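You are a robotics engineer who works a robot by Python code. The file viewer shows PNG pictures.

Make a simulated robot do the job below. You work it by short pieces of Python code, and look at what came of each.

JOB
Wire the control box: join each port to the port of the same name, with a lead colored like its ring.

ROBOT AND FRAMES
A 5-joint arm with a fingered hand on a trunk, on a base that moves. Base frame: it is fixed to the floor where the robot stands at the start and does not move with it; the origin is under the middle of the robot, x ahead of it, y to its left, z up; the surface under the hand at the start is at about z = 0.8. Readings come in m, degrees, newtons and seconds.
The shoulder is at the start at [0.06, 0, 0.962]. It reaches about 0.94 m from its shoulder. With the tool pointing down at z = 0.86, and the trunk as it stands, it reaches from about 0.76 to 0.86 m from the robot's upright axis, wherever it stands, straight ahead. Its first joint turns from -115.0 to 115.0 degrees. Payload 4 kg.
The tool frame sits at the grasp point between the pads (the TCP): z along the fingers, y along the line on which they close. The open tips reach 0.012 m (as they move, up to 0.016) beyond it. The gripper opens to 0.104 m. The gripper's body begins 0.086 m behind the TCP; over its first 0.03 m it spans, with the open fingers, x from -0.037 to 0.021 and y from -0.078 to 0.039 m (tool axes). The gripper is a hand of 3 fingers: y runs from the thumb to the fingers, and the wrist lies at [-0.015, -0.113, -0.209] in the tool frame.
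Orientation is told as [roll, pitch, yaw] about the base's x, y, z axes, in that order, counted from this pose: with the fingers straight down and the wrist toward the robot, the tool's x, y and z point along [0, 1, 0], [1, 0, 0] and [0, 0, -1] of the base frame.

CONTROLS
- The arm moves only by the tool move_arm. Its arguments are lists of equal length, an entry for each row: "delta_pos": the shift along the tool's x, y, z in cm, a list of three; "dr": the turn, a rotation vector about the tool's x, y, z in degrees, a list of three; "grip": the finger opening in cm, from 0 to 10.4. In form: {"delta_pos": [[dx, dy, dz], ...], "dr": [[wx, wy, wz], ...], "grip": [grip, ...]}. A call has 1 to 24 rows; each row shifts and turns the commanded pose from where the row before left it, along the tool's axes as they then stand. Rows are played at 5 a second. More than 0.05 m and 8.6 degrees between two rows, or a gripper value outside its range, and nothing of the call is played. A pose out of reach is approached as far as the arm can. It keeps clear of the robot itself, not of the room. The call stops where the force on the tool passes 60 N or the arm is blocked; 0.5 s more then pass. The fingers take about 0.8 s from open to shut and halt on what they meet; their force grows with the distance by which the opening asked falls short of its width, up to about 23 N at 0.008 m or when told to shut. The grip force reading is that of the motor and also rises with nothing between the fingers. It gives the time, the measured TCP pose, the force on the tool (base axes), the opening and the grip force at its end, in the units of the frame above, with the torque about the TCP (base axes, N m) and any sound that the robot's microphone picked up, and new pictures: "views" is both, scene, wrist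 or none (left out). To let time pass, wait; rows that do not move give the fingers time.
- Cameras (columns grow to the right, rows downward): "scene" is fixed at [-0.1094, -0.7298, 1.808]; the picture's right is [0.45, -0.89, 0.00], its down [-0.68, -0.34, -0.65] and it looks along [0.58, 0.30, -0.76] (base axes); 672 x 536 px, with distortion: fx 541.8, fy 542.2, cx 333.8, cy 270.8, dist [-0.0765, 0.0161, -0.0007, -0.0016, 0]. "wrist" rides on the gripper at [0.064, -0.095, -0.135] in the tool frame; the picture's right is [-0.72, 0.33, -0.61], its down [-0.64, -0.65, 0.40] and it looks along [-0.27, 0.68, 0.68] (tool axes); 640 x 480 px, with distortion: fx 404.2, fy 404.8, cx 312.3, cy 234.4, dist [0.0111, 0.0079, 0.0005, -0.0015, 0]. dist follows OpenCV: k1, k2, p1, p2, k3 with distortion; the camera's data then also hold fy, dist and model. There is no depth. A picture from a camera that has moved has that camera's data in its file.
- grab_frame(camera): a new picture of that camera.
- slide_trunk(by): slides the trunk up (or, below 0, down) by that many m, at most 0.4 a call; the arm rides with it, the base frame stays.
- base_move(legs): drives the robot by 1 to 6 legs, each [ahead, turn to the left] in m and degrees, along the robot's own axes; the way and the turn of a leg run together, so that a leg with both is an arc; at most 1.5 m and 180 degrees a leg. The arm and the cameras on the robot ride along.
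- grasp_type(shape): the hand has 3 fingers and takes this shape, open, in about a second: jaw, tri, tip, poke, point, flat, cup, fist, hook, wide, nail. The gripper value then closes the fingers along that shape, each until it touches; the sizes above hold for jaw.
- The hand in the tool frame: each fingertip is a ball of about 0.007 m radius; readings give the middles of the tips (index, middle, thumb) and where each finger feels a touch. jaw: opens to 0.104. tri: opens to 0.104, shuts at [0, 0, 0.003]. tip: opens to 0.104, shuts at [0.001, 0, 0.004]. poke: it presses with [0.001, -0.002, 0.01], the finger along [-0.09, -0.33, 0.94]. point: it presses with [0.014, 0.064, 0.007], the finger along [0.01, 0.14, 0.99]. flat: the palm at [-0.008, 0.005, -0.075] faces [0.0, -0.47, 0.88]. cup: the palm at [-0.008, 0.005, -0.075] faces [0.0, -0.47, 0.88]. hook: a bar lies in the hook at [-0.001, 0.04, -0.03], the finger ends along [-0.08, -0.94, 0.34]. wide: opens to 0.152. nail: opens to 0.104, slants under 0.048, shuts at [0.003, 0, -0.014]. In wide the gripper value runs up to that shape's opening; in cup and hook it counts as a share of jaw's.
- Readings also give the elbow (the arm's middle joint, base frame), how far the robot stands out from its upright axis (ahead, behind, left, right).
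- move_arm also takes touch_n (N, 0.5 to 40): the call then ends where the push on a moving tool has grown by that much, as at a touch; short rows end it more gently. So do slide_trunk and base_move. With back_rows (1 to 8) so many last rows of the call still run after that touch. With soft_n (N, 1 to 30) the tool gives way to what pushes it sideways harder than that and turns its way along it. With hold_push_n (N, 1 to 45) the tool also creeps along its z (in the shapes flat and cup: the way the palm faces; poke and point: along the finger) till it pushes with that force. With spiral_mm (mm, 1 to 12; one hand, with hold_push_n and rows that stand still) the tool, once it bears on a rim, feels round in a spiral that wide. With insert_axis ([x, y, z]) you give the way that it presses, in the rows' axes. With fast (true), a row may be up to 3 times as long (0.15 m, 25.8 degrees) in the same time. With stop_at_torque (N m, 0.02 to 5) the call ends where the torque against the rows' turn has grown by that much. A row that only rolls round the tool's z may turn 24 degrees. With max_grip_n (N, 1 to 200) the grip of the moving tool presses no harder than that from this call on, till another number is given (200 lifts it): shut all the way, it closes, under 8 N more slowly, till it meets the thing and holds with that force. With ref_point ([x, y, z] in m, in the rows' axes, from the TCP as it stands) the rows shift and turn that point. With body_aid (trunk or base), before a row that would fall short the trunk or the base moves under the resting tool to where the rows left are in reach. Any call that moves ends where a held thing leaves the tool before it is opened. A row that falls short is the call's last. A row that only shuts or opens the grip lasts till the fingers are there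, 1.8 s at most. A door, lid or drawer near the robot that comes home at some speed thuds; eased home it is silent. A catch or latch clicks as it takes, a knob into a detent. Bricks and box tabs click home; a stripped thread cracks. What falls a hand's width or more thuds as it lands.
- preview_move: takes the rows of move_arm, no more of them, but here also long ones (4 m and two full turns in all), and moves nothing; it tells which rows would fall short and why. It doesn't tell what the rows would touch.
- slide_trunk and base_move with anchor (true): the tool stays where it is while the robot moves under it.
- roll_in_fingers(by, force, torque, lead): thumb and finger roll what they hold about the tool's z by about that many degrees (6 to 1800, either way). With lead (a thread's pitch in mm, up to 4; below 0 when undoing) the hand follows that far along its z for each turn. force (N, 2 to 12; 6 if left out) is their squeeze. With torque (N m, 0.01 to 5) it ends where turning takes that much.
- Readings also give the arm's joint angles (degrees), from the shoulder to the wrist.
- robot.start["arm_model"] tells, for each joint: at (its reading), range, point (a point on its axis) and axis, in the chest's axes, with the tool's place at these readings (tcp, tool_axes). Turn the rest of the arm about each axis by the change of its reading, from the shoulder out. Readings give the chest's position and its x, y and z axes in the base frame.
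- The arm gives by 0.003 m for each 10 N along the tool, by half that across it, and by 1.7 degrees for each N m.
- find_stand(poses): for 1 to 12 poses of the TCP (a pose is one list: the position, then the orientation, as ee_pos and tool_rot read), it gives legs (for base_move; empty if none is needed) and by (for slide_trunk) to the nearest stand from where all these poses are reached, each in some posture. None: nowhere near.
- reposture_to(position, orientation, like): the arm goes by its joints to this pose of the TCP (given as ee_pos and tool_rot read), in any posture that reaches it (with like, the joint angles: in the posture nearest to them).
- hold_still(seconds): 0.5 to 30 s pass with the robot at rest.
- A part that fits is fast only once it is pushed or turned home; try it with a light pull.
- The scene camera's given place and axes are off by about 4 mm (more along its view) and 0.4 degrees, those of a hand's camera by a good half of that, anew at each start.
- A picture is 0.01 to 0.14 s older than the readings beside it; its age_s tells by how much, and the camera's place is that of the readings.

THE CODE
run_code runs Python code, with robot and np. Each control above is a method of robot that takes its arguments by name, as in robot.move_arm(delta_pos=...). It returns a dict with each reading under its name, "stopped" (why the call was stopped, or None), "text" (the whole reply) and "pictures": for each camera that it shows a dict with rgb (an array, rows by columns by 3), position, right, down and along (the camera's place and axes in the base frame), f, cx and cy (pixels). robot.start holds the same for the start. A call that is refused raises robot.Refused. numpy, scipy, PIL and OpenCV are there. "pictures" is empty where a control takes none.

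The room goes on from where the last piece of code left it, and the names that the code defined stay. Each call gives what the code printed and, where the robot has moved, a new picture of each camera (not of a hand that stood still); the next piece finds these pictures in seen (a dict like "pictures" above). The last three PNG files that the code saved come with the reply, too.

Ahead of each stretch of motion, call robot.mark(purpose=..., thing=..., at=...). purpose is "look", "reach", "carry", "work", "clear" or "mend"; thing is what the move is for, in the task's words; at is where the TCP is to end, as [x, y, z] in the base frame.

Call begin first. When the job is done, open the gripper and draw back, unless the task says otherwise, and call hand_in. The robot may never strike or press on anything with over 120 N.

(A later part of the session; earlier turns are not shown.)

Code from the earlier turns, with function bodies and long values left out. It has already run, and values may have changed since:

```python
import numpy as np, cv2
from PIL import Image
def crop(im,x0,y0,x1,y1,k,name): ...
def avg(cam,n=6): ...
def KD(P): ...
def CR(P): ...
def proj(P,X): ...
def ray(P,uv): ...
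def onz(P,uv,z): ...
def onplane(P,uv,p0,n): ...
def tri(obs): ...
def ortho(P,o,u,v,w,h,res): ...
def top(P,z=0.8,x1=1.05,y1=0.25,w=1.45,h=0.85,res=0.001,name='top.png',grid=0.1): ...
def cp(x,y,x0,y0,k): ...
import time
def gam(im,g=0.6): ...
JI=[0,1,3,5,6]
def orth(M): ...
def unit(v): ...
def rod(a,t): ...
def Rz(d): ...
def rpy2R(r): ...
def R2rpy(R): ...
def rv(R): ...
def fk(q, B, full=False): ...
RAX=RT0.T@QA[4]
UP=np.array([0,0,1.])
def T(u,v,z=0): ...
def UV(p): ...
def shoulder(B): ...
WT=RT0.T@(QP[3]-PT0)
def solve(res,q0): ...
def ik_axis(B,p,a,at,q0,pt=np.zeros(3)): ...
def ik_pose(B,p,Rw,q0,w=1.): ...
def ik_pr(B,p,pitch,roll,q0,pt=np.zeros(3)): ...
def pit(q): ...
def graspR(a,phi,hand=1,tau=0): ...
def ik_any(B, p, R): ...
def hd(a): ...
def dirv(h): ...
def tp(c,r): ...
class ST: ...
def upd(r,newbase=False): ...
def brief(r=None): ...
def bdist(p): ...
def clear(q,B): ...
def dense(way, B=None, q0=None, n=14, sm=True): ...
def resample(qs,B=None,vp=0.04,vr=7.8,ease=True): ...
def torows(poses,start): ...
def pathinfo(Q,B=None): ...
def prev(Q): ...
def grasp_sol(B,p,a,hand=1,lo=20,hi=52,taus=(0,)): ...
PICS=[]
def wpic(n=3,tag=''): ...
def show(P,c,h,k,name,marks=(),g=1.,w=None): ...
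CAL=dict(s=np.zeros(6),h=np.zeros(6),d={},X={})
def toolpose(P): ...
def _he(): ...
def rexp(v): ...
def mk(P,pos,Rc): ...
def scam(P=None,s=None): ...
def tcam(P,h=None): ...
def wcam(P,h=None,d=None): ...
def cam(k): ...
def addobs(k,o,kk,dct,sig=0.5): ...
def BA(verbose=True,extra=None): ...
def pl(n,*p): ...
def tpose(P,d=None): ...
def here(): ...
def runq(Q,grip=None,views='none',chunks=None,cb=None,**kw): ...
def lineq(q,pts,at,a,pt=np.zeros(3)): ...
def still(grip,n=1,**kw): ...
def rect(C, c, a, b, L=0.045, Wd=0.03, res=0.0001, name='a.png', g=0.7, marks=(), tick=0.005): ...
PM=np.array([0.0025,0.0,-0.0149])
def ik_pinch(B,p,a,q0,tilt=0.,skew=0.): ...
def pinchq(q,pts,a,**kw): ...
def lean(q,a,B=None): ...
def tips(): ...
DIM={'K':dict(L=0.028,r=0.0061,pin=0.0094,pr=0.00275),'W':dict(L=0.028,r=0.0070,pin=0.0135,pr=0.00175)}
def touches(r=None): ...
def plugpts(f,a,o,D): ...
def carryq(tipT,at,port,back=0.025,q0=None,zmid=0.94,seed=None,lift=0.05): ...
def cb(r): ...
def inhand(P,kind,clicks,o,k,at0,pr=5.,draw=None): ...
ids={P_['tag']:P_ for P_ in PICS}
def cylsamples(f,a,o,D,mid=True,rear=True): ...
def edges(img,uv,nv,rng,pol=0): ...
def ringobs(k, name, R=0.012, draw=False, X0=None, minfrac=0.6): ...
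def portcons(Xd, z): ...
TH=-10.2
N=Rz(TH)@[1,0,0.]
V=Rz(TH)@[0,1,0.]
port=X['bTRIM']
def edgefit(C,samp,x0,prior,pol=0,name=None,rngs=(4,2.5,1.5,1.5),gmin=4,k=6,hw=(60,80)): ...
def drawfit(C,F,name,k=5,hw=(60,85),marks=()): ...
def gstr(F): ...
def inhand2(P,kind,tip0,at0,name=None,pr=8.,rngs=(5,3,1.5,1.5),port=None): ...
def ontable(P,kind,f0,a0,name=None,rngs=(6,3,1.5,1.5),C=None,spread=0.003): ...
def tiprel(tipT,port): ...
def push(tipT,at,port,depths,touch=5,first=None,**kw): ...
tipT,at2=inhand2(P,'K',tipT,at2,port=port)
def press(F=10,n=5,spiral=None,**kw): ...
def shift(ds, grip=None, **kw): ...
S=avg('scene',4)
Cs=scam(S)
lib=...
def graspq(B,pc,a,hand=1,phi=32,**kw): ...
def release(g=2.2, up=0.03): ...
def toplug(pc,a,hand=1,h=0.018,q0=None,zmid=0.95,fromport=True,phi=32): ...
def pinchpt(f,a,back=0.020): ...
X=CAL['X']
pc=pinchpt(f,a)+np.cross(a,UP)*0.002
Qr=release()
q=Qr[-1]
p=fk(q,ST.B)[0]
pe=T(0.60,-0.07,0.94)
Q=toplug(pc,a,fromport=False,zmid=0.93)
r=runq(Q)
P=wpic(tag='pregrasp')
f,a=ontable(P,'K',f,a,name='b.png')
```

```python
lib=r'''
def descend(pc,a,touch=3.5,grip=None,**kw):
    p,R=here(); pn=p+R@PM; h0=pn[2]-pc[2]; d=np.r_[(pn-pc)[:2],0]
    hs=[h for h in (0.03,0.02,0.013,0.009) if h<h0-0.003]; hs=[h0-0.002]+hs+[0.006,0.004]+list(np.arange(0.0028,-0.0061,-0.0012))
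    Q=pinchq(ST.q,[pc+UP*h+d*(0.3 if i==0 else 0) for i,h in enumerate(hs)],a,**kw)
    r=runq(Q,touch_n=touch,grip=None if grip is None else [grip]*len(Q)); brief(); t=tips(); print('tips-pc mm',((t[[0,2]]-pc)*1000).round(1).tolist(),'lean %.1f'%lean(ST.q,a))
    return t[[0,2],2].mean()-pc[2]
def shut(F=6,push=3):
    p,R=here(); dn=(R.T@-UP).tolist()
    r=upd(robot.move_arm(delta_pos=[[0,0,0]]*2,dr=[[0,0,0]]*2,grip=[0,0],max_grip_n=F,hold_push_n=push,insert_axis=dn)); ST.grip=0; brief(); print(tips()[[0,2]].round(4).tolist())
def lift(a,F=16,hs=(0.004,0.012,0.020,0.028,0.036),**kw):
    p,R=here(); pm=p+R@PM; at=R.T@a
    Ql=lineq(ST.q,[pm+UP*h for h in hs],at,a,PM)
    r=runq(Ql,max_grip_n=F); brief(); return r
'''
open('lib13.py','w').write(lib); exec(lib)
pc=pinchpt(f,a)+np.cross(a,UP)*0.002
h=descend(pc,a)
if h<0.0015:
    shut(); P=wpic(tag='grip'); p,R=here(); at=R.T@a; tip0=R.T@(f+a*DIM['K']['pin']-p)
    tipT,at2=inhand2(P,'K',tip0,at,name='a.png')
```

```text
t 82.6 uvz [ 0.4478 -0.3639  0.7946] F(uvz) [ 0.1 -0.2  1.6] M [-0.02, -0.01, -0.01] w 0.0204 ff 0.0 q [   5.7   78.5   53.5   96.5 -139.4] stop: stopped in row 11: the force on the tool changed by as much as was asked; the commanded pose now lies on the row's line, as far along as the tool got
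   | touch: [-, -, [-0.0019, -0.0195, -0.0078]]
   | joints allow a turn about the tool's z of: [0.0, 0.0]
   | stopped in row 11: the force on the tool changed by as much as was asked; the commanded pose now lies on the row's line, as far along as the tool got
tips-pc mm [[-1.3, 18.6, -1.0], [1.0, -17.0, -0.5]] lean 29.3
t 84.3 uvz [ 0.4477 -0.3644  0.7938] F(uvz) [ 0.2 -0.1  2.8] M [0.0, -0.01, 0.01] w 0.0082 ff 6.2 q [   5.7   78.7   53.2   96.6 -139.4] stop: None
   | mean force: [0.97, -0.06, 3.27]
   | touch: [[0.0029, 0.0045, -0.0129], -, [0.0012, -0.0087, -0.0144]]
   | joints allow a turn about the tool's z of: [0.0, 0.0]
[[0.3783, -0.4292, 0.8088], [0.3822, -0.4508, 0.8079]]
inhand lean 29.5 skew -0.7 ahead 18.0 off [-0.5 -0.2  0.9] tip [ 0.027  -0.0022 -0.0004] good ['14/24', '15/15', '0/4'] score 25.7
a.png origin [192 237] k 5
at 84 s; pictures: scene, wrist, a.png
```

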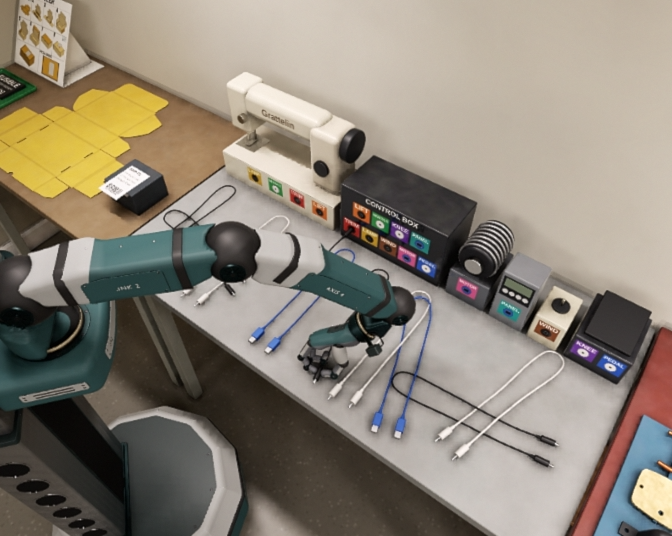

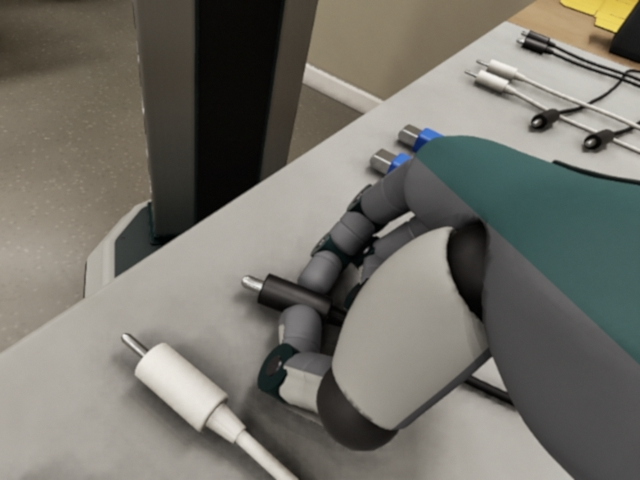

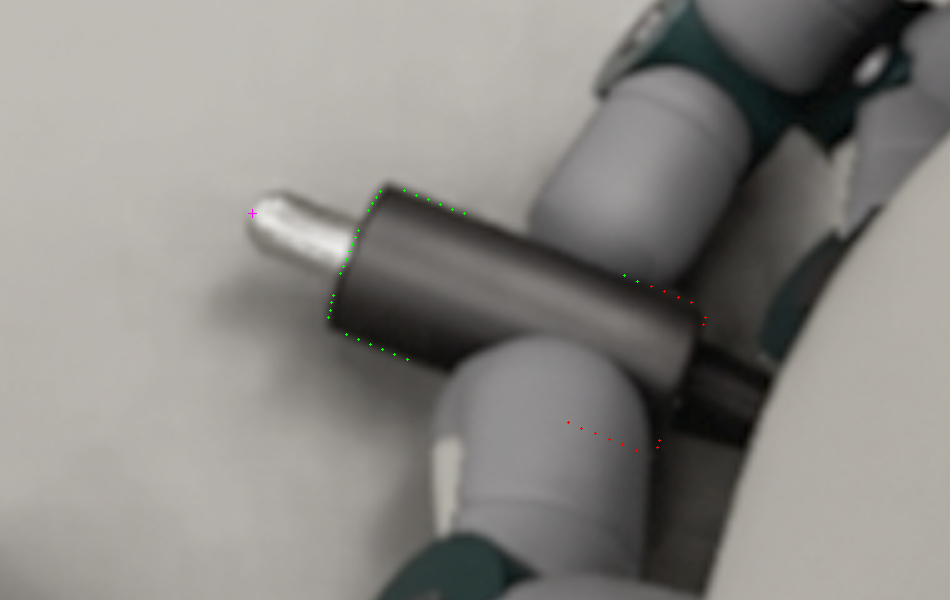

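```python
lib=r'''
def cylsamples(f,a,o,D,mid=True,rear=True,ahead=None):
    L,r,pr=D['L'],D['r'],D['pr']; P=[];Nn=[];tag=[]
    for t in np.linspace(.04,.96,22):
        c=f-a*L*t; w=o-c; w=w-a*(w@a); d=np.linalg.norm(w); w/=d; n=np.cross(a,w); ca=r/d
        for s_ in (1,-1):
            if ahead is not None and abs(L*t-ahead)<(0.0045 if s_*n[1]>0 else 0.0075): continue
            P.append(c+r*(s_*n*np.sqrt(1-ca*ca)+w*ca)); Nn.append(s_*n); tag.append(0)
    for c,sg in ((f,1),(f-a*L,-1)):
        if sg<0 and not rear: continue
        w=o-c; see=(w@a)*sg>0; w=unit(w-a*(w@a)); n=np.cross(a,w)
        for y in np.linspace(-.86,.86,19)*r:
            if sg<0 and abs(y)<0.0042: continue
            if sg>0 and abs(abs(y)-pr)<0.0006: continue
            if sg>0 and abs(y)<pr and see: P.append(c+n*y+w*np.sqrt(pr*pr-y*y))
            else: P.append(c+n*y+w*np.sqrt(r*r-y*y)*(-1 if see else 1))
            Nn.append(a*sg); tag.append(1 if sg>0 else 2)
    return np.array(P),np.array(Nn),np.array(tag)
def inhand2(P,kind,tip0,at0,name=None,pr=8.,rngs=(5,3,1.5,1.5),port=None):
    C=tcam(P); D=DIM[kind]; ft=np.array(P['r']['fingertips']); mid=(ft[0]+ft[2])/2; dl=unit(ft[0]-ft[2])
    f0=tip0-at0*D['pin']; e1=unit(np.cross(at0,[0,1,0])); e2=np.cross(e1,at0); ah=(f0-mid)@at0
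    def get(x): return f0+x[:3]/1000, unit(at0+np.radians(x[3])*e1+np.radians(x[4])*e2)
    def prior(x):
        f,a=get(x); c=f+a*((mid-f)@a); return np.r_[(c-mid)@dl/0.0005,np.cross(c-mid,dl)/0.004,x[3]/pr,x[4]/pr]
    F=max([edgefit(C,lambda x:cylsamples(*get(x),C['position'],D,ahead=ah),[0,0,0,d1,d2,0],prior,pol=1 if kind=='K' else 0,rngs=rngs) for d1,d2 in ((0,0),(5,3.4),(-5,-3.4),(-4,3),(4,-3))],key=lambda F:F['score'])
    f,a=get(F['x']); c=f+a*((mid-f)@a); tip=f+a*D['pin']
    print('inhand lean %.1f skew %.1f'%(np.degrees(np.arctan2(a[2],abs(a[0]))),np.degrees(np.arcsin(a[1]))),'ahead %.1f'%((f-mid)@a*1000),'off',((c-mid)*1000).round(1),'tip',tip,'good',gstr(F),'score %.1f'%F['score'])
    mk_=[proj(C,tip)[0]]; ST.score=F['score']
    if port is not None:
        p,R=tpose(P); print('   tip-port',(UV(p+R@tip-port)*1000).round(1),'axis off (v,z deg)',np.degrees(UV(R@a)[1:]).round(1)); mk_+=list(proj(wcam(P),[port,port+V*.012,port-V*.012]))
    if name: drawfit(C,F,name,marks=mk_,hw=(60,95))
    return tip,a
def brief(r=None):
    r=r or ST.r
    st=r['stopped']; st=st.split(';')[0] if st else None
    print('t',r['time'],'uvz',UV(r['ee_pos']),'F(uvz)',UV(r['force']).round(1),'w',r['gripper_width'],'ff',r['finger_force'],'q',np.array(r['joint angles'])[JI],'stop:',st)
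    known=('time:','ee_pos','tool_rot','force:','moment','gripper_width','finger_force','shape','fingertips','joint angles','elbow','trunk travel','robot x','stands out','chest','joints allow','stopped in')
    for l in r['text'].split('\n'):
        if l.startswith('mean force'): print('   | meanF(uvz)',UV(eval(l[11:])).round(1))
        elif not l.startswith(known): print('   |',l)
def carry1(tipT,at,port,a,F=16,keep=8,zmid=0.93,run=True):
    p,R=here(); pm=p+R@PM; at_=R.T@a
    Ql=lineq(ST.q,[pm+UP*h for h in (0.004,0.012,0.022)],at_,a,PM)
    Q=np.r_[Ql,carryq(tipT,at,port,back=0.012,q0=Ql[-1],zmid=zmid)]; n=min(24,len(Q)-keep)
    if run: runq(Q[:n],max_grip_n=F); brief()
    return Q[n:]
def carry2(tipT,at,port,back=0.010,seed=None,run=True,minclear=0.006):
    q0=ST.q; qp,e=ik_axis(ST.B,port-N*back,N,at,q0 if seed is None else seed,tipT); pp=fk(qp,ST.B)[0]
    qi,e2=ik_axis(ST.B,port+N*0.018,N,at,qp,tipT); c=clear(qi,ST.B)
    print('pre',qp.round(),'err',round(e,2),round(e2,2),'clear at home',c,'y',UV(fk(qi,ST.B)[1][:,1]).round(2))
    way=[(pp-N*0.05+UP*0.02,pit(qp)+0.15*(pit(q0)-pit(qp)),qp[4]+0.15*(q0[4]-qp[4])),(pp,pit(qp),qp[4])]
    Q=resample(dense(way),vp=0.025); pathinfo(Q)
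    if run and c[0]>minclear and max(e,e2)<0.5: runq(Q); brief(); return True
    return False
'''
open('lib14.py','w').write(lib); exec(lib)
k=[P_['id'] for P_ in PICS if P_['tag']=='retreat1'][0]
print(ringobs(k,'dLIFT'),ringobs(k,'dTRIM'),ringobs(1,'dLIFT')); BA(False,extra=portcons); X=CAL['X']; print(UV(X['dLIFT']),UV(X['dTRIM']),CAL['sd']['dTRIM'])
port=X['dTRIM']; tipT,at2=inhand2(P,'K',tipT,at2)
robot.mark(purpose="carry",thing="black lead's second plug to the sewing machine's TRIM port",at=(port-N*0.04).tolist())
Qrest=carry1(tipT,at2,port,a)
P=wpic(tag='carry'); tipT,at2=inhand2(P,'K',tipT,at2)
if not ST.r['stopped'] and ST.score>18 and carry2(tipT,at2,port,seed=Qrest[-1]):
    P=wpic(tag='pre'); print(ringobs(P['id'],'dTRIM'),ringobs(P['id'],'dLIFT')); tipT,at2=inhand2(P,'K',tipT,at2,name='a.png',port=port)
```

```text
('dLIFT', [-2.0, -1.9], np.float64(1.0), np.float64(-0.1)) ('dTRIM', [-2.3, -4.2], np.float64(0.72), np.float64(0.09)) ('dLIFT', [-0.1, -0.7], np.float64(0.92), np.float64(-0.12))
[ 0.8038 -0.0908  0.8425] [ 0.8036 -0.0153  0.8418] [1.3365 0.8344 2.2228]
inhand lean 29.4 skew -0.8 ahead 18.0 off [-0.6 -0.2  1.1] tip [ 0.027  -0.0022 -0.0002] good ['19/24', '15/15', '0/4'] score 31.2
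pre [-36.  54.  93.  11. 108.] err 0.0 0.0 clear at home (np.float64(0.016308244902623628), 5) y [-0.01 -0.76 -0.65]
rows 31 min clear 0.019 part 6 row 30 qmin [ -36.   39.   58.    9. -139.] qmax [  5.  72. 107.  98. 108.]
t 89.7 uvz [ 0.6053 -0.1365  0.9032] F(uvz) [-0.2  0.2  0.4] w 0.006 ff 7.0 q [-20.4  40.6  96.9  44.2  27.6] stop: None
   | touch: [[0.0032, 0.0037, -0.0114], -, [0.0035, -0.0074, -0.0125]]
inhand lean 28.0 skew -1.2 ahead 18.5 off [-1.6 -0.3  3. ] tip [ 0.0261 -0.0025  0.0019] good ['23/24', '15/15', '4/4'] score 37.9
pre [-36.  54.  92.  13. 107.] err 0.0 0.0 clear at home (np.float64(0.01258094010860535), 5) y [-0.02 -0.76 -0.65]
rows 11 min clear 0.022 part 6 row 10 qmin [-36.  41.  92.  13.  33.] qmax [-22.  54. 101.  42. 107.]
t 92.3 uvz [ 0.769  -0.0124  0.8346] F(uvz) [ 0.  -0.8 -0.3] w 0.0059 ff 7.4 q [-35.9  53.2  92.2  13.3 106.9] stop: None
   | touch: [[0.0036, 0.0038, -0.0109], -, [0.0032, -0.0079, -0.0116]]
('dTRIM', [1.1, -3.6], np.float64(0.72), np.float64(0.33)) ('dLIFT', [2.6, -5.9], np.float64(0.88), np.float64(0.33))
inhand lean 27.6 skew -1.1 ahead 18.3 off [-1.7 -0.3  3.3] tip [ 0.0265 -0.0026  0.0018] good ['21/24', '15/15', '4/4'] score 37.9
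   tip-port [-9.3 -2.8  3.1] axis off (v,z deg) [-0.5  0.3]
a.png origin [186 237] k 5
at 93 s; pictures: scene, wrist, a.png
```

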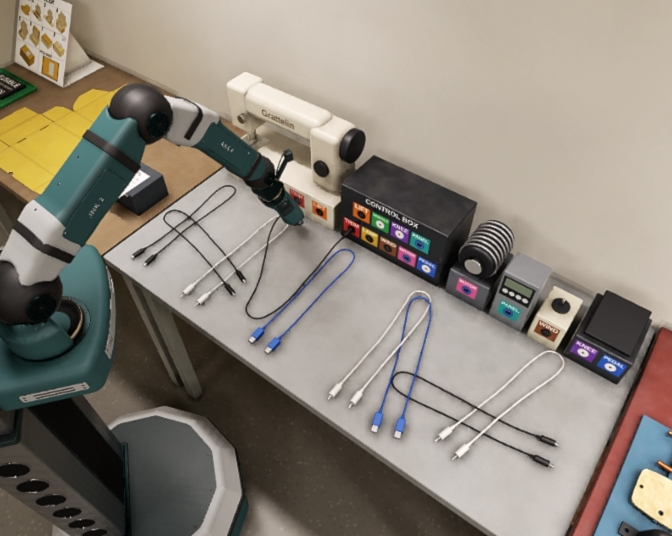

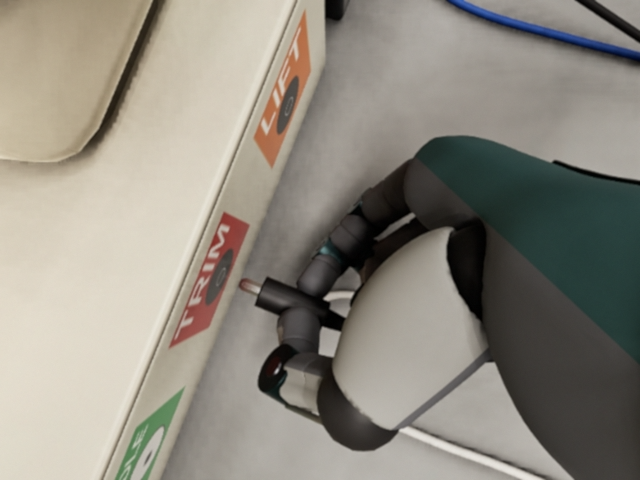

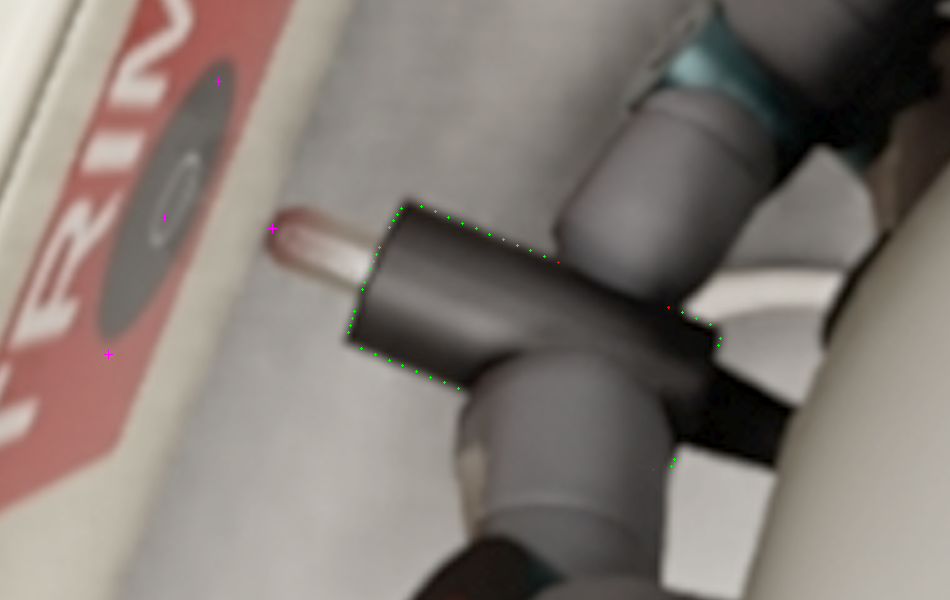

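```python
lib=r'''
def portcons(Xd,z):
    R=[]
    for b in ([n for n in Xd if n[0]=='b'],['dLAMP','dNEEDLE','dTRIM','dLIFT']):
        P=np.array([UV(Xd[n]) for n in b]); A=np.c_[np.ones(len(b)),P[:,1]]
        R+=list((P[:,0]-A@np.linalg.lstsq(A,P[:,0],rcond=None)[0])/0.0002)
    for row in (('bTRIM','bLAMP','bWIND','bMOTOR','bPEDAL'),('bLIFT','bNEEDLE','bKNEE','bPANEL'),('dLAMP','dNEEDLE','dTRIM','dLIFT'),('dKNEE','dPEDAL')):
        Z=np.array([UV(Xd[n]) for n in row]); R+=list((Z[:,2]-Z[:,2].mean())/0.0002); d=np.diff(Z[:,1]); R+=list((d-d.mean())/0.0003)
    R+=[(Xd[n][2]-Xd['bTRIM'][2])/0.004 for n in Xd if n[0]=='d']
    R+=[(Xd[n]-Xd['bTRIM'])@N/0.002 for n in Xd if n[0]=='d']
    return np.array(R)
def BA2():
    BA(False,extra=portcons); return CAL['X']
'''
open('lib15.py','w').write(lib); exec(lib)
t0=time.time()
print(ringobs(P['id'],'dNEEDLE',minfrac=0.4))
BA(True,extra=portcons); X=CAL['X']; print(time.time()-t0)
for n_ in ('dLAMP','dNEEDLE','dTRIM','dLIFT','bTRIM'): print(n_,UV(X[n_]),CAL['sd'][n_].round(1))
port=X['dTRIM']; tipT,at2=inhand2(P,'K',tipT,at2,port=port)
```

```text
('dNEEDLE', [-2.0, 2.9], np.float64(0.7), np.float64(-0.07))
cost 47.602145934135805 n 384 s [-8.4  -0.45 -1.24 -0.03  0.19  0.08] h [-1.32  1.58  0.75  0.03 -0.23  0.17] sd h [0.61 0.63 0.76 0.08 0.09 0.11] z 800.9 1.2
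s 48 rms 0.34 worst K2b.r [0.7 1. ] [0.]
0 6 rms 0.08 worst bTRIM [-0.2  0. ] [-0.01  0.45  0.05  0.02  0.    0.03]
1 23 rms 0.24 worst K3b.f [ 0.6 -0.5] [ 0.6  -0.37 -0.4  -0.03 -0.02  0.08]
2 17 rms 0.42 worst K3a.f [-1.3 -0. ] [-0.62 -0.12  0.57 -0.01  0.03 -0.01]
3 10 rms 0.10 worst bWIND [-0.2  0.2] [-0.39  0.31 -0.26  0.02  0.04  0.  ]
4 6 rms 0.28 worst K3a.f [ 0.5 -0.2] [ 0.05  0.68  0.12 -0.    0.   -0.02]
14 2 rms 0.06 worst bLAMP [ 0.1 -0. ] [ 0.09 -0.44  0.19  0.    0.01 -0.01]
21 2 rms 0.16 worst dLIFT [-0.   0.2] [ 0.21 -1.1   0.52 -0.01 -0.03 -0.06]
25 3 rms 0.11 worst dTRIM [0.  0.2] [ 0.23  0.46 -0.8  -0.01  0.01  0.01]
22.090141534805298
dLAMP [0.8021 0.1337 0.845 ] [1.  1.1 1.4]
dNEEDLE [0.8022 0.0587 0.8451] [0.8 0.9 1.4]
dTRIM [ 0.8023 -0.0166  0.8449] [0.7 0.6 1.4]
dLIFT [ 0.8026 -0.0916  0.8451] [0.6 0.5 1.3]
bTRIM [ 0.8028 -0.1938  0.8457] [0.7 0.5 1.4]
inhand lean 27.5 skew -1.1 ahead 17.9 off [-1.9 -0.3  3.6] tip [ 0.026  -0.0026  0.0018] good ['22/24', '15/15', '4/4'] score 38.4
   tip-port [-8.3 -0.8 -1.1] axis off (v,z deg) [-0.5  0.3]
at 93 s; pictures: none, as the robot has not moved
```

```python
def feed(tipT,at,port,upto=0.0046,touch=4):
    p,R=here(); d0=(p+R@tipT-port)@N
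    return push(tipT,at,port,[d0+0.0005]+list(np.arange(upto,d0+0.001,-0.0016)[::-1]),touch=touch)
robot.mark(purpose="work",thing="black lead's second plug into the sewing machine's TRIM port",at=(port-N*0.015).tolist())
r=feed(tipT,at2,port)
P=wpic(tag='fed'); t3,a3=inhand2(P,'K',tipT,at2,name='a.png',port=port)
```

```text
t 95.1 uvz [ 0.7792 -0.0123  0.8341] F(uvz) [-2.6  0.8  0.3] w 0.0059 ff 12.5 q [-36.   54.6  89.   15.5 106.4] stop: stopped in row 9: the force on the tool changed by as much as was asked
   | touch: [[0.0032, 0.0036, -0.0098], -, [0.0043, -0.0083, -0.0108]]
tip-port (if not slid) [ 0.8 -0.8 -1.5]
inhand lean 25.8 skew -2.8 ahead 17.8 off [-2.2 -0.3  4.5] tip [ 0.026  -0.0028  0.0015] good ['21/24', '15/15', '4/4'] score 36.0
   tip-port [ 2.  -0.1 -0.8] axis off (v,z deg) [0.2 2.4]
a.png origin [186 236] k 5
at 95 s; pictures: scene, wrist, a.png
```

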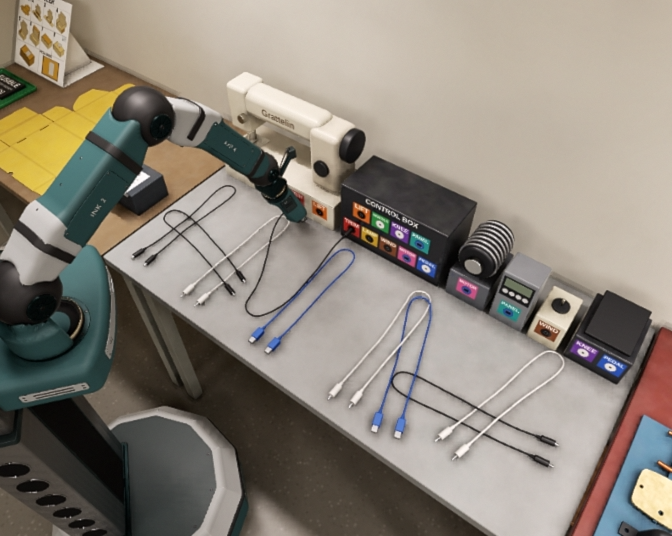

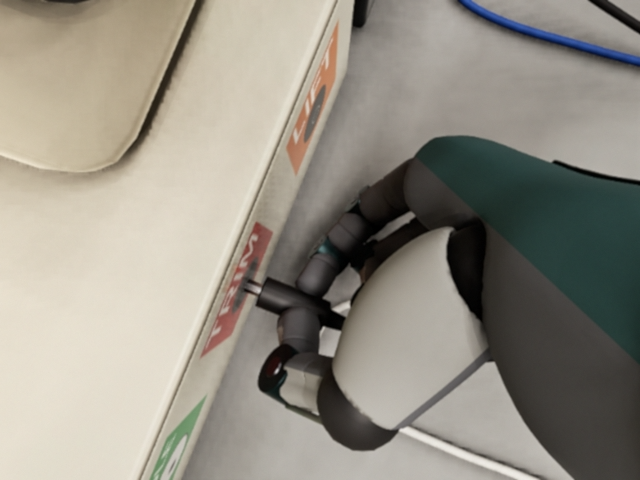

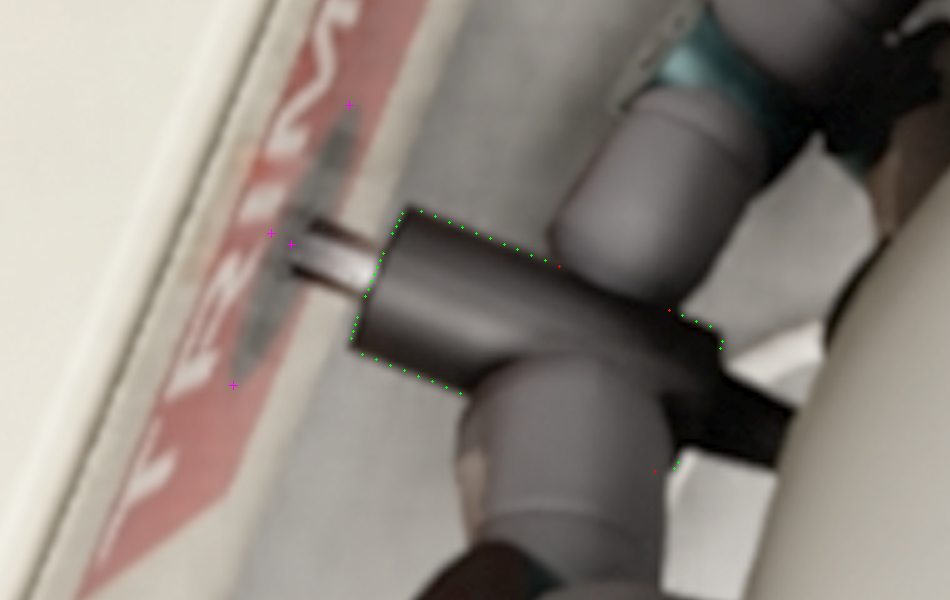

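```python
r=shift([(1,0.2,1.2)]+[(u,0.3,1.8) for u in (3,5,7,9,11,12.5,14)],touch_n=14); print(tiprel(tipT,port))
P=wpic(tag='home'); show(P,(280,295),45,6,'a.png',w=65,g=.7);
```

```text
t 97.2 uvz [ 0.7907 -0.0113  0.8352] F(uvz) [-9.8  0.5  0.7] w 0.006 ff 16.3 q [-36.   55.8  86.   17.5 106.5] stop: None
   | touch: [[0.0017, 0.0035, -0.0095], -, [0.0024, -0.0083, -0.0117]]
   | heard: snap
[12.3  0.2 -0.4]
a.png origin 215 250 k 6
at 97 s; pictures: scene, wrist, a.png
```

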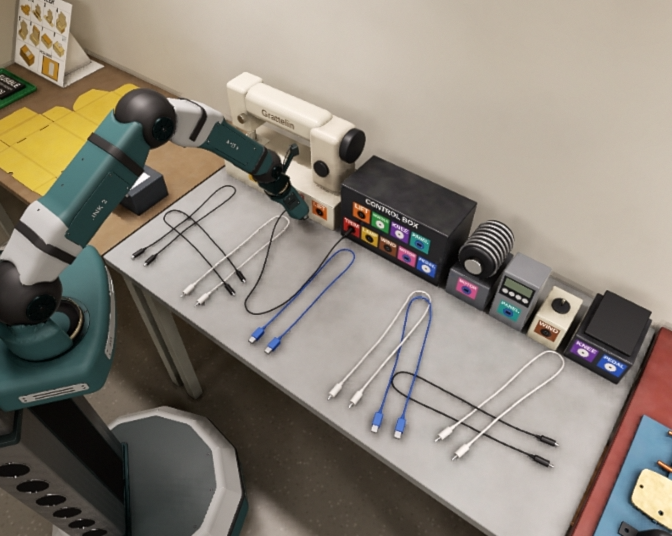

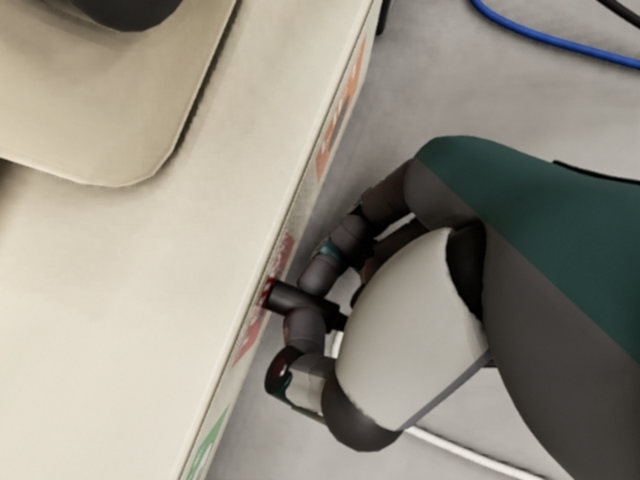

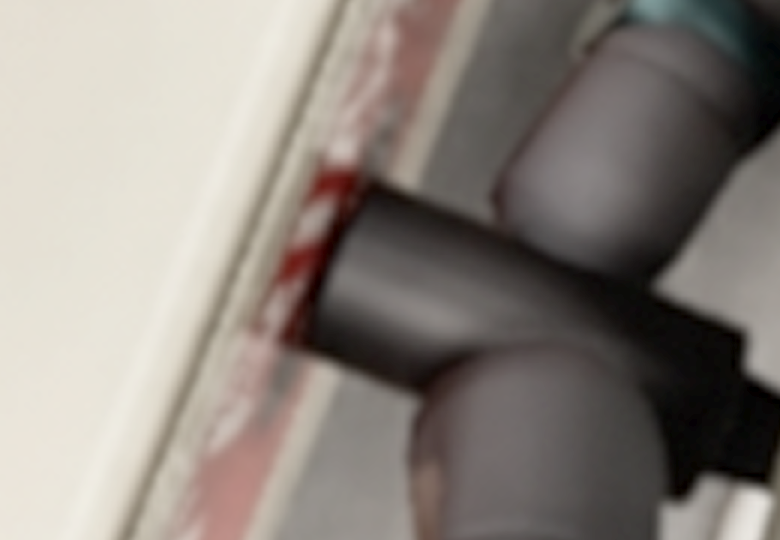

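```python
def pulltest(d=6.0):
    r=shift([(-2.5,0,0),(-4.5,0,0),(-d,0,0),(-d,0,0),(-d,0,0)]); return r
r=pulltest(6.2); print(tiprel(tipT,port))
P=wpic(tag='pull'); show(P,(280,295),45,5,'a.png',w=65,g=.7);
S=avg('scene',4); Cs=scam(S)
top(Cs,z=0.805,x1=0.85,y1=0.2,w=0.75,h=0.55,res=0.0007,name='b.png');
Pg=[P_ for P_ in PICS if P_['tag']=='grip'][-1]; show(Pg,(405,148),35,10,'c.png',w=45);
```

```text
t 98.4 uvz [ 0.7896 -0.011   0.836 ] F(uvz) [ 2.7 -0.1  0.4] w 0.006 ff 15.5 q [-36.   55.3  87.   16.7 106.3] stop: None
   | meanF(uvz) [2.5 0.9 0. ]
   | touch: [[0.002, 0.0044, -0.0106], -, [0.0044, -0.0077, -0.0109]]
[11.2  0.5  0.4]
a.png origin 215 250 k 5
c.png origin 360 113 k 10
at 98 s; pictures: scene, wrist, a.png, b.png, c.png
```

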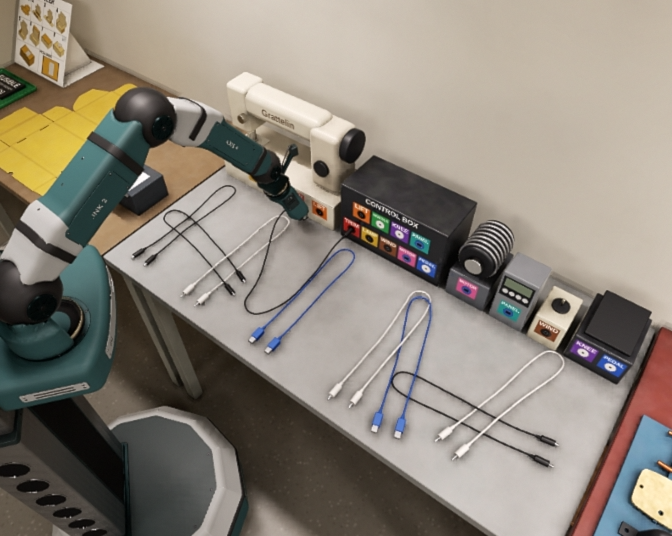

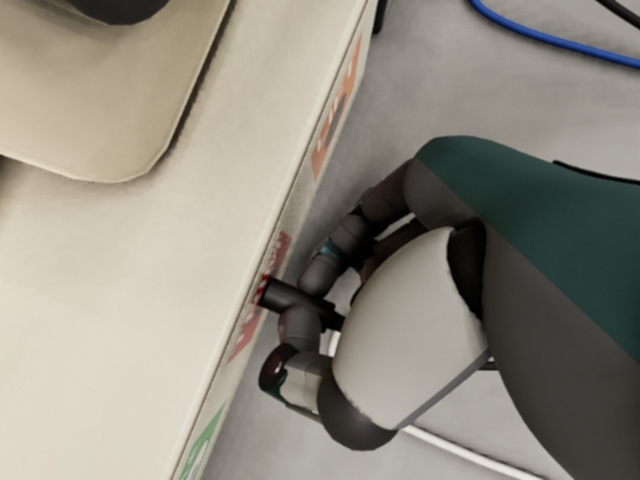

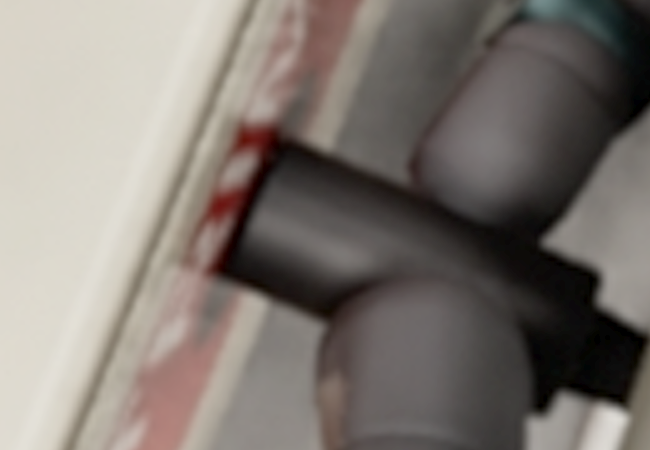

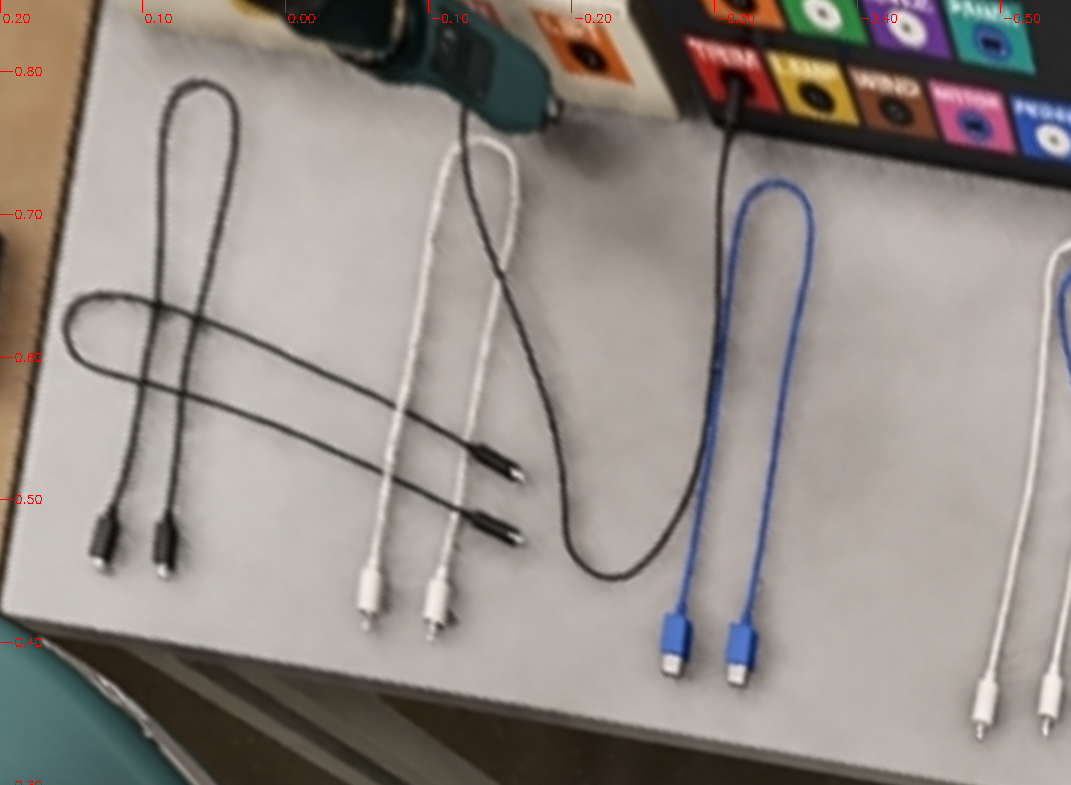

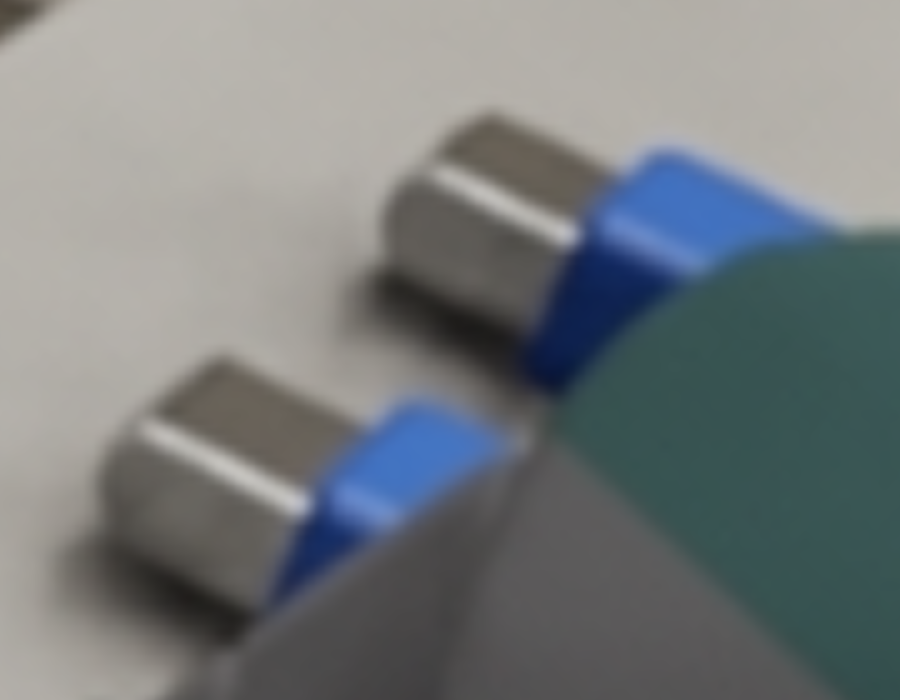

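```python
ims=[rect(cam(k),X[n_],-V,UP,L=0.02,Wd=0.02,name=None,g=0.6) for k,n_ in ((1,'dMOTOR'),(3,'bPANEL'),(3,'bMOTOR'))]
ims2=[rect(cam('s'),X[n_],-V,UP,L=0.02,Wd=0.02,name=None,g=0.6) for n_ in ('dMOTOR','dPANEL','bPANEL')]
Image.fromarray(np.vstack([np.hstack(ims),np.hstack(ims2)])).save('a.png')
c=np.array([0.405,-0.2965,0.815])
i1=rect(cam(1),c,[1,0,0],[0,1,0],L=0.04,Wd=0.04,name=None)
Image.fromarray(i1).save('b.png')
ab=dirv(171.5)
i2=rect(wcam(Pg),np.array([0.398,-0.327,0.808]),-ab,UP,L=0.03,Wd=0.02,name='c.png',res=0.00007)
```

```text
c.png centre px 428.5714285714286 285.7142857142857 mm/px 0.06999999999999999
at 98 s; pictures: a.png, b.png, c.png
```

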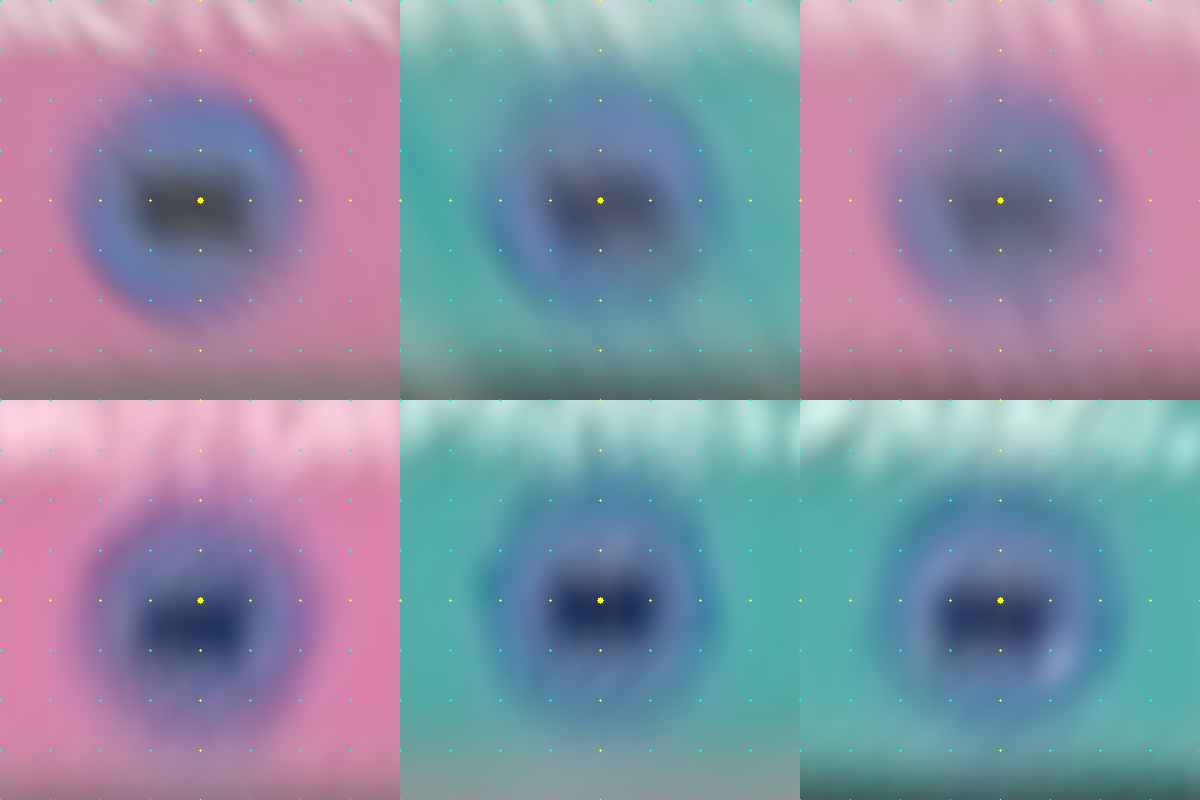

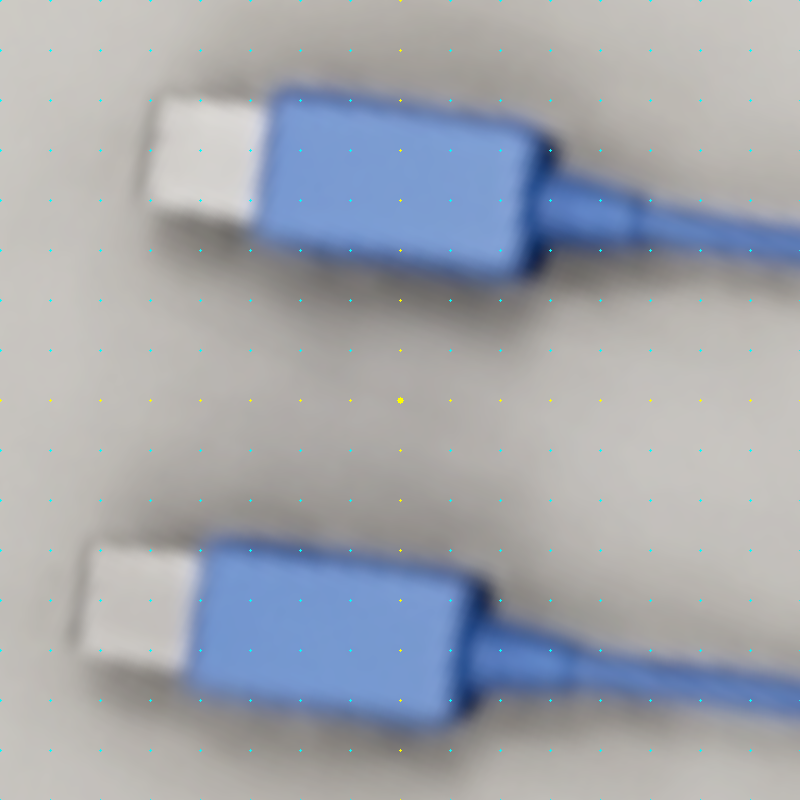

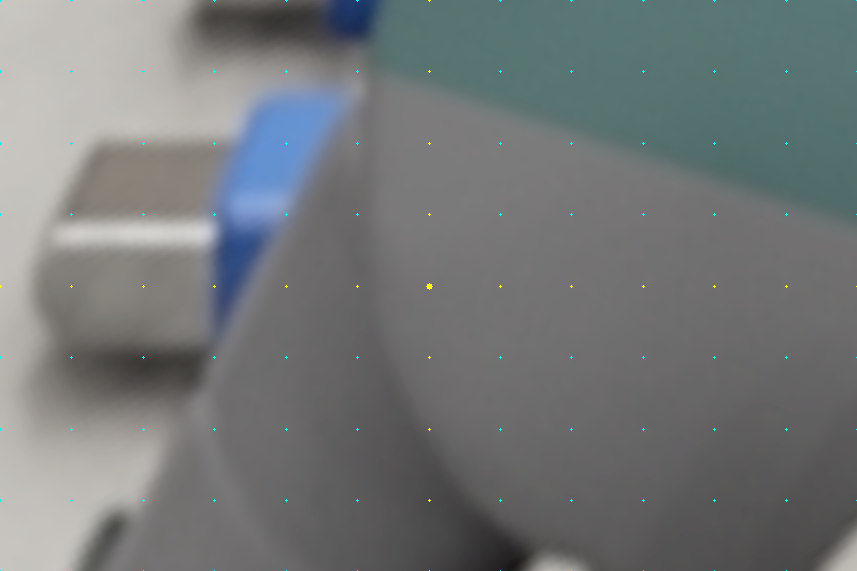

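```python
Cs0=scam()
for uv in [(780/4,230+680/4),(810/4,230+650/4),(745/4,230+655/4),(715/4,230+625/4),(692/4,230+608/4)]: print('leg foot',UV(onz(Cs0,uv,0)))
print('table corner',UV(onz(Cs0,(103.5,256.5),0.801)))
def standline(p,R,Ds=(0.60,0.64,0.67,0.69),inward=False):
    r=R@RAX; w=p+R@WT; h=unit([r[0],r[1],0])*(1 if inward else -1)
    return [UV(w+h*D)[:2].round(3).tolist() for D in Ds], round(w[2],3)
aB=dirv(171.3); fB={'a':np.array([0.3915,-0.2725,0.807]),'b':np.array([0.3845,-0.318,0.807])}
for phi in (32,38,44):
  for tau in (-2,3,8):
    R=graspR(aB,phi,1,tau); pc=pinchpt(fB['b'],aB,0.018); 
    print('phi',phi,'tau',tau,'pick',standline(pc-R@PM,R,(0.55,0.6,0.63),True))
    R=graspR(N,phi-3,1,tau); pc=X['bMOTOR']-N*0.014
    print('      ins box',standline(pc-R@PM,R,(0.66,0.69)),' dev',standline(X['dMOTOR']-N*0.014-R@PM,R,(0.66,0.69)))
R=graspR(N,36,1,3); p=X['bMOTOR']-N*0.014-R@PM
print(robot.find_stand(poses=[[*p,*R2rpy(R)]])['text'])
im=ortho(scam(S),T(0.6,0.5,0.27),-V,-N,1.0,0.9,0.001); Image.fromarray(gam(im)).save('a.png'); print(UV(ST.B[:3]),ST.B[3]-TH)
```

```text
leg foot [0.4361 0.2229 0.    ]
leg foot [0.4746 0.2231 0.    ]
leg foot [0.434  0.2673 0.    ]
leg foot [0.4382 0.3127 0.    ]
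leg foot [0.4371 0.3433 0.    ]
table corner [0.3822 0.2726 0.801 ]
phi 32 tau -2 pick ([[0.254, 0.087], [0.224, 0.128], [0.207, 0.152]], np.float64(0.96))
      ins box ([[0.332, 0.325], [0.316, 0.35]], np.float64(1.003))  dev ([[0.333, 0.164], [0.317, 0.189]], np.float64(1.004))
phi 32 tau 3 pick ([[0.232, 0.085], [0.201, 0.124], [0.183, 0.148]], np.float64(0.97))
      ins box ([[0.306, 0.294], [0.289, 0.318]], np.float64(1.013))  dev ([[0.307, 0.132], [0.29, 0.157]], np.float64(1.013))
phi 32 tau 8 pick ([[0.207, 0.079], [0.174, 0.116], [0.154, 0.139]], np.float64(0.978))
      ins box ([[0.275, 0.256], [0.256, 0.28]], np.float64(1.021))  dev ([[0.275, 0.095], [0.257, 0.118]], np.float64(1.022))
phi 38 tau -2 pick ([[0.238, 0.064], [0.206, 0.102], [0.186, 0.125]], np.float64(0.947))
      ins box ([[0.273, 0.295], [0.255, 0.319]], np.float64(0.991))  dev ([[0.273, 0.134], [0.255, 0.158]], np.float64(0.991))
phi 38 tau 3 pick ([[0.218, 0.06], [0.185, 0.097], [0.164, 0.119]], np.float64(0.957))
      ins box ([[0.248, 0.263], [0.229, 0.287]], np.float64(1.001))  dev ([[0.249, 0.102], [0.23, 0.125]], np.float64(1.001))
phi 38 tau 8 pick ([[0.196, 0.052], [0.16, 0.087], [0.139, 0.108]], np.float64(0.965))
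      ins box ([[0.219, 0.225], [0.199, 0.247]], np.float64(1.009))  dev ([[0.22, 0.064], [0.2, 0.086]], np.float64(1.01))
phi 44 tau -2 pick ([[0.227, 0.042], [0.192, 0.079], [0.172, 0.101]], np.float64(0.932))
      ins box ([[0.223, 0.268], [0.204, 0.291]], np.float64(0.977))  dev ([[0.224, 0.106], [0.204, 0.129]], np.float64(0.977))
phi 44 tau 3 pick ([[0.21, 0.037], [0.174, 0.072], [0.152, 0.093]], np.float64(0.942))
      ins box ([[0.201, 0.237], [0.181, 0.259]], np.float64(0.987))  dev ([[0.202, 0.075], [0.182, 0.097]], np.float64(0.987))
phi 44 tau 8 pick ([[0.19, 0.029], [0.153, 0.062], [0.13, 0.082]], np.float64(0.951))
      ins box ([[0.176, 0.199], [0.155, 0.22]], np.float64(0.995))  dev ([[0.177, 0.038], [0.155, 0.059]], np.float64(0.996))
legs: None
by: None
[0.0861 0.0153 1.1421] -37.74619063337559
at 98 s; pictures: scene, wrist, a.png
```

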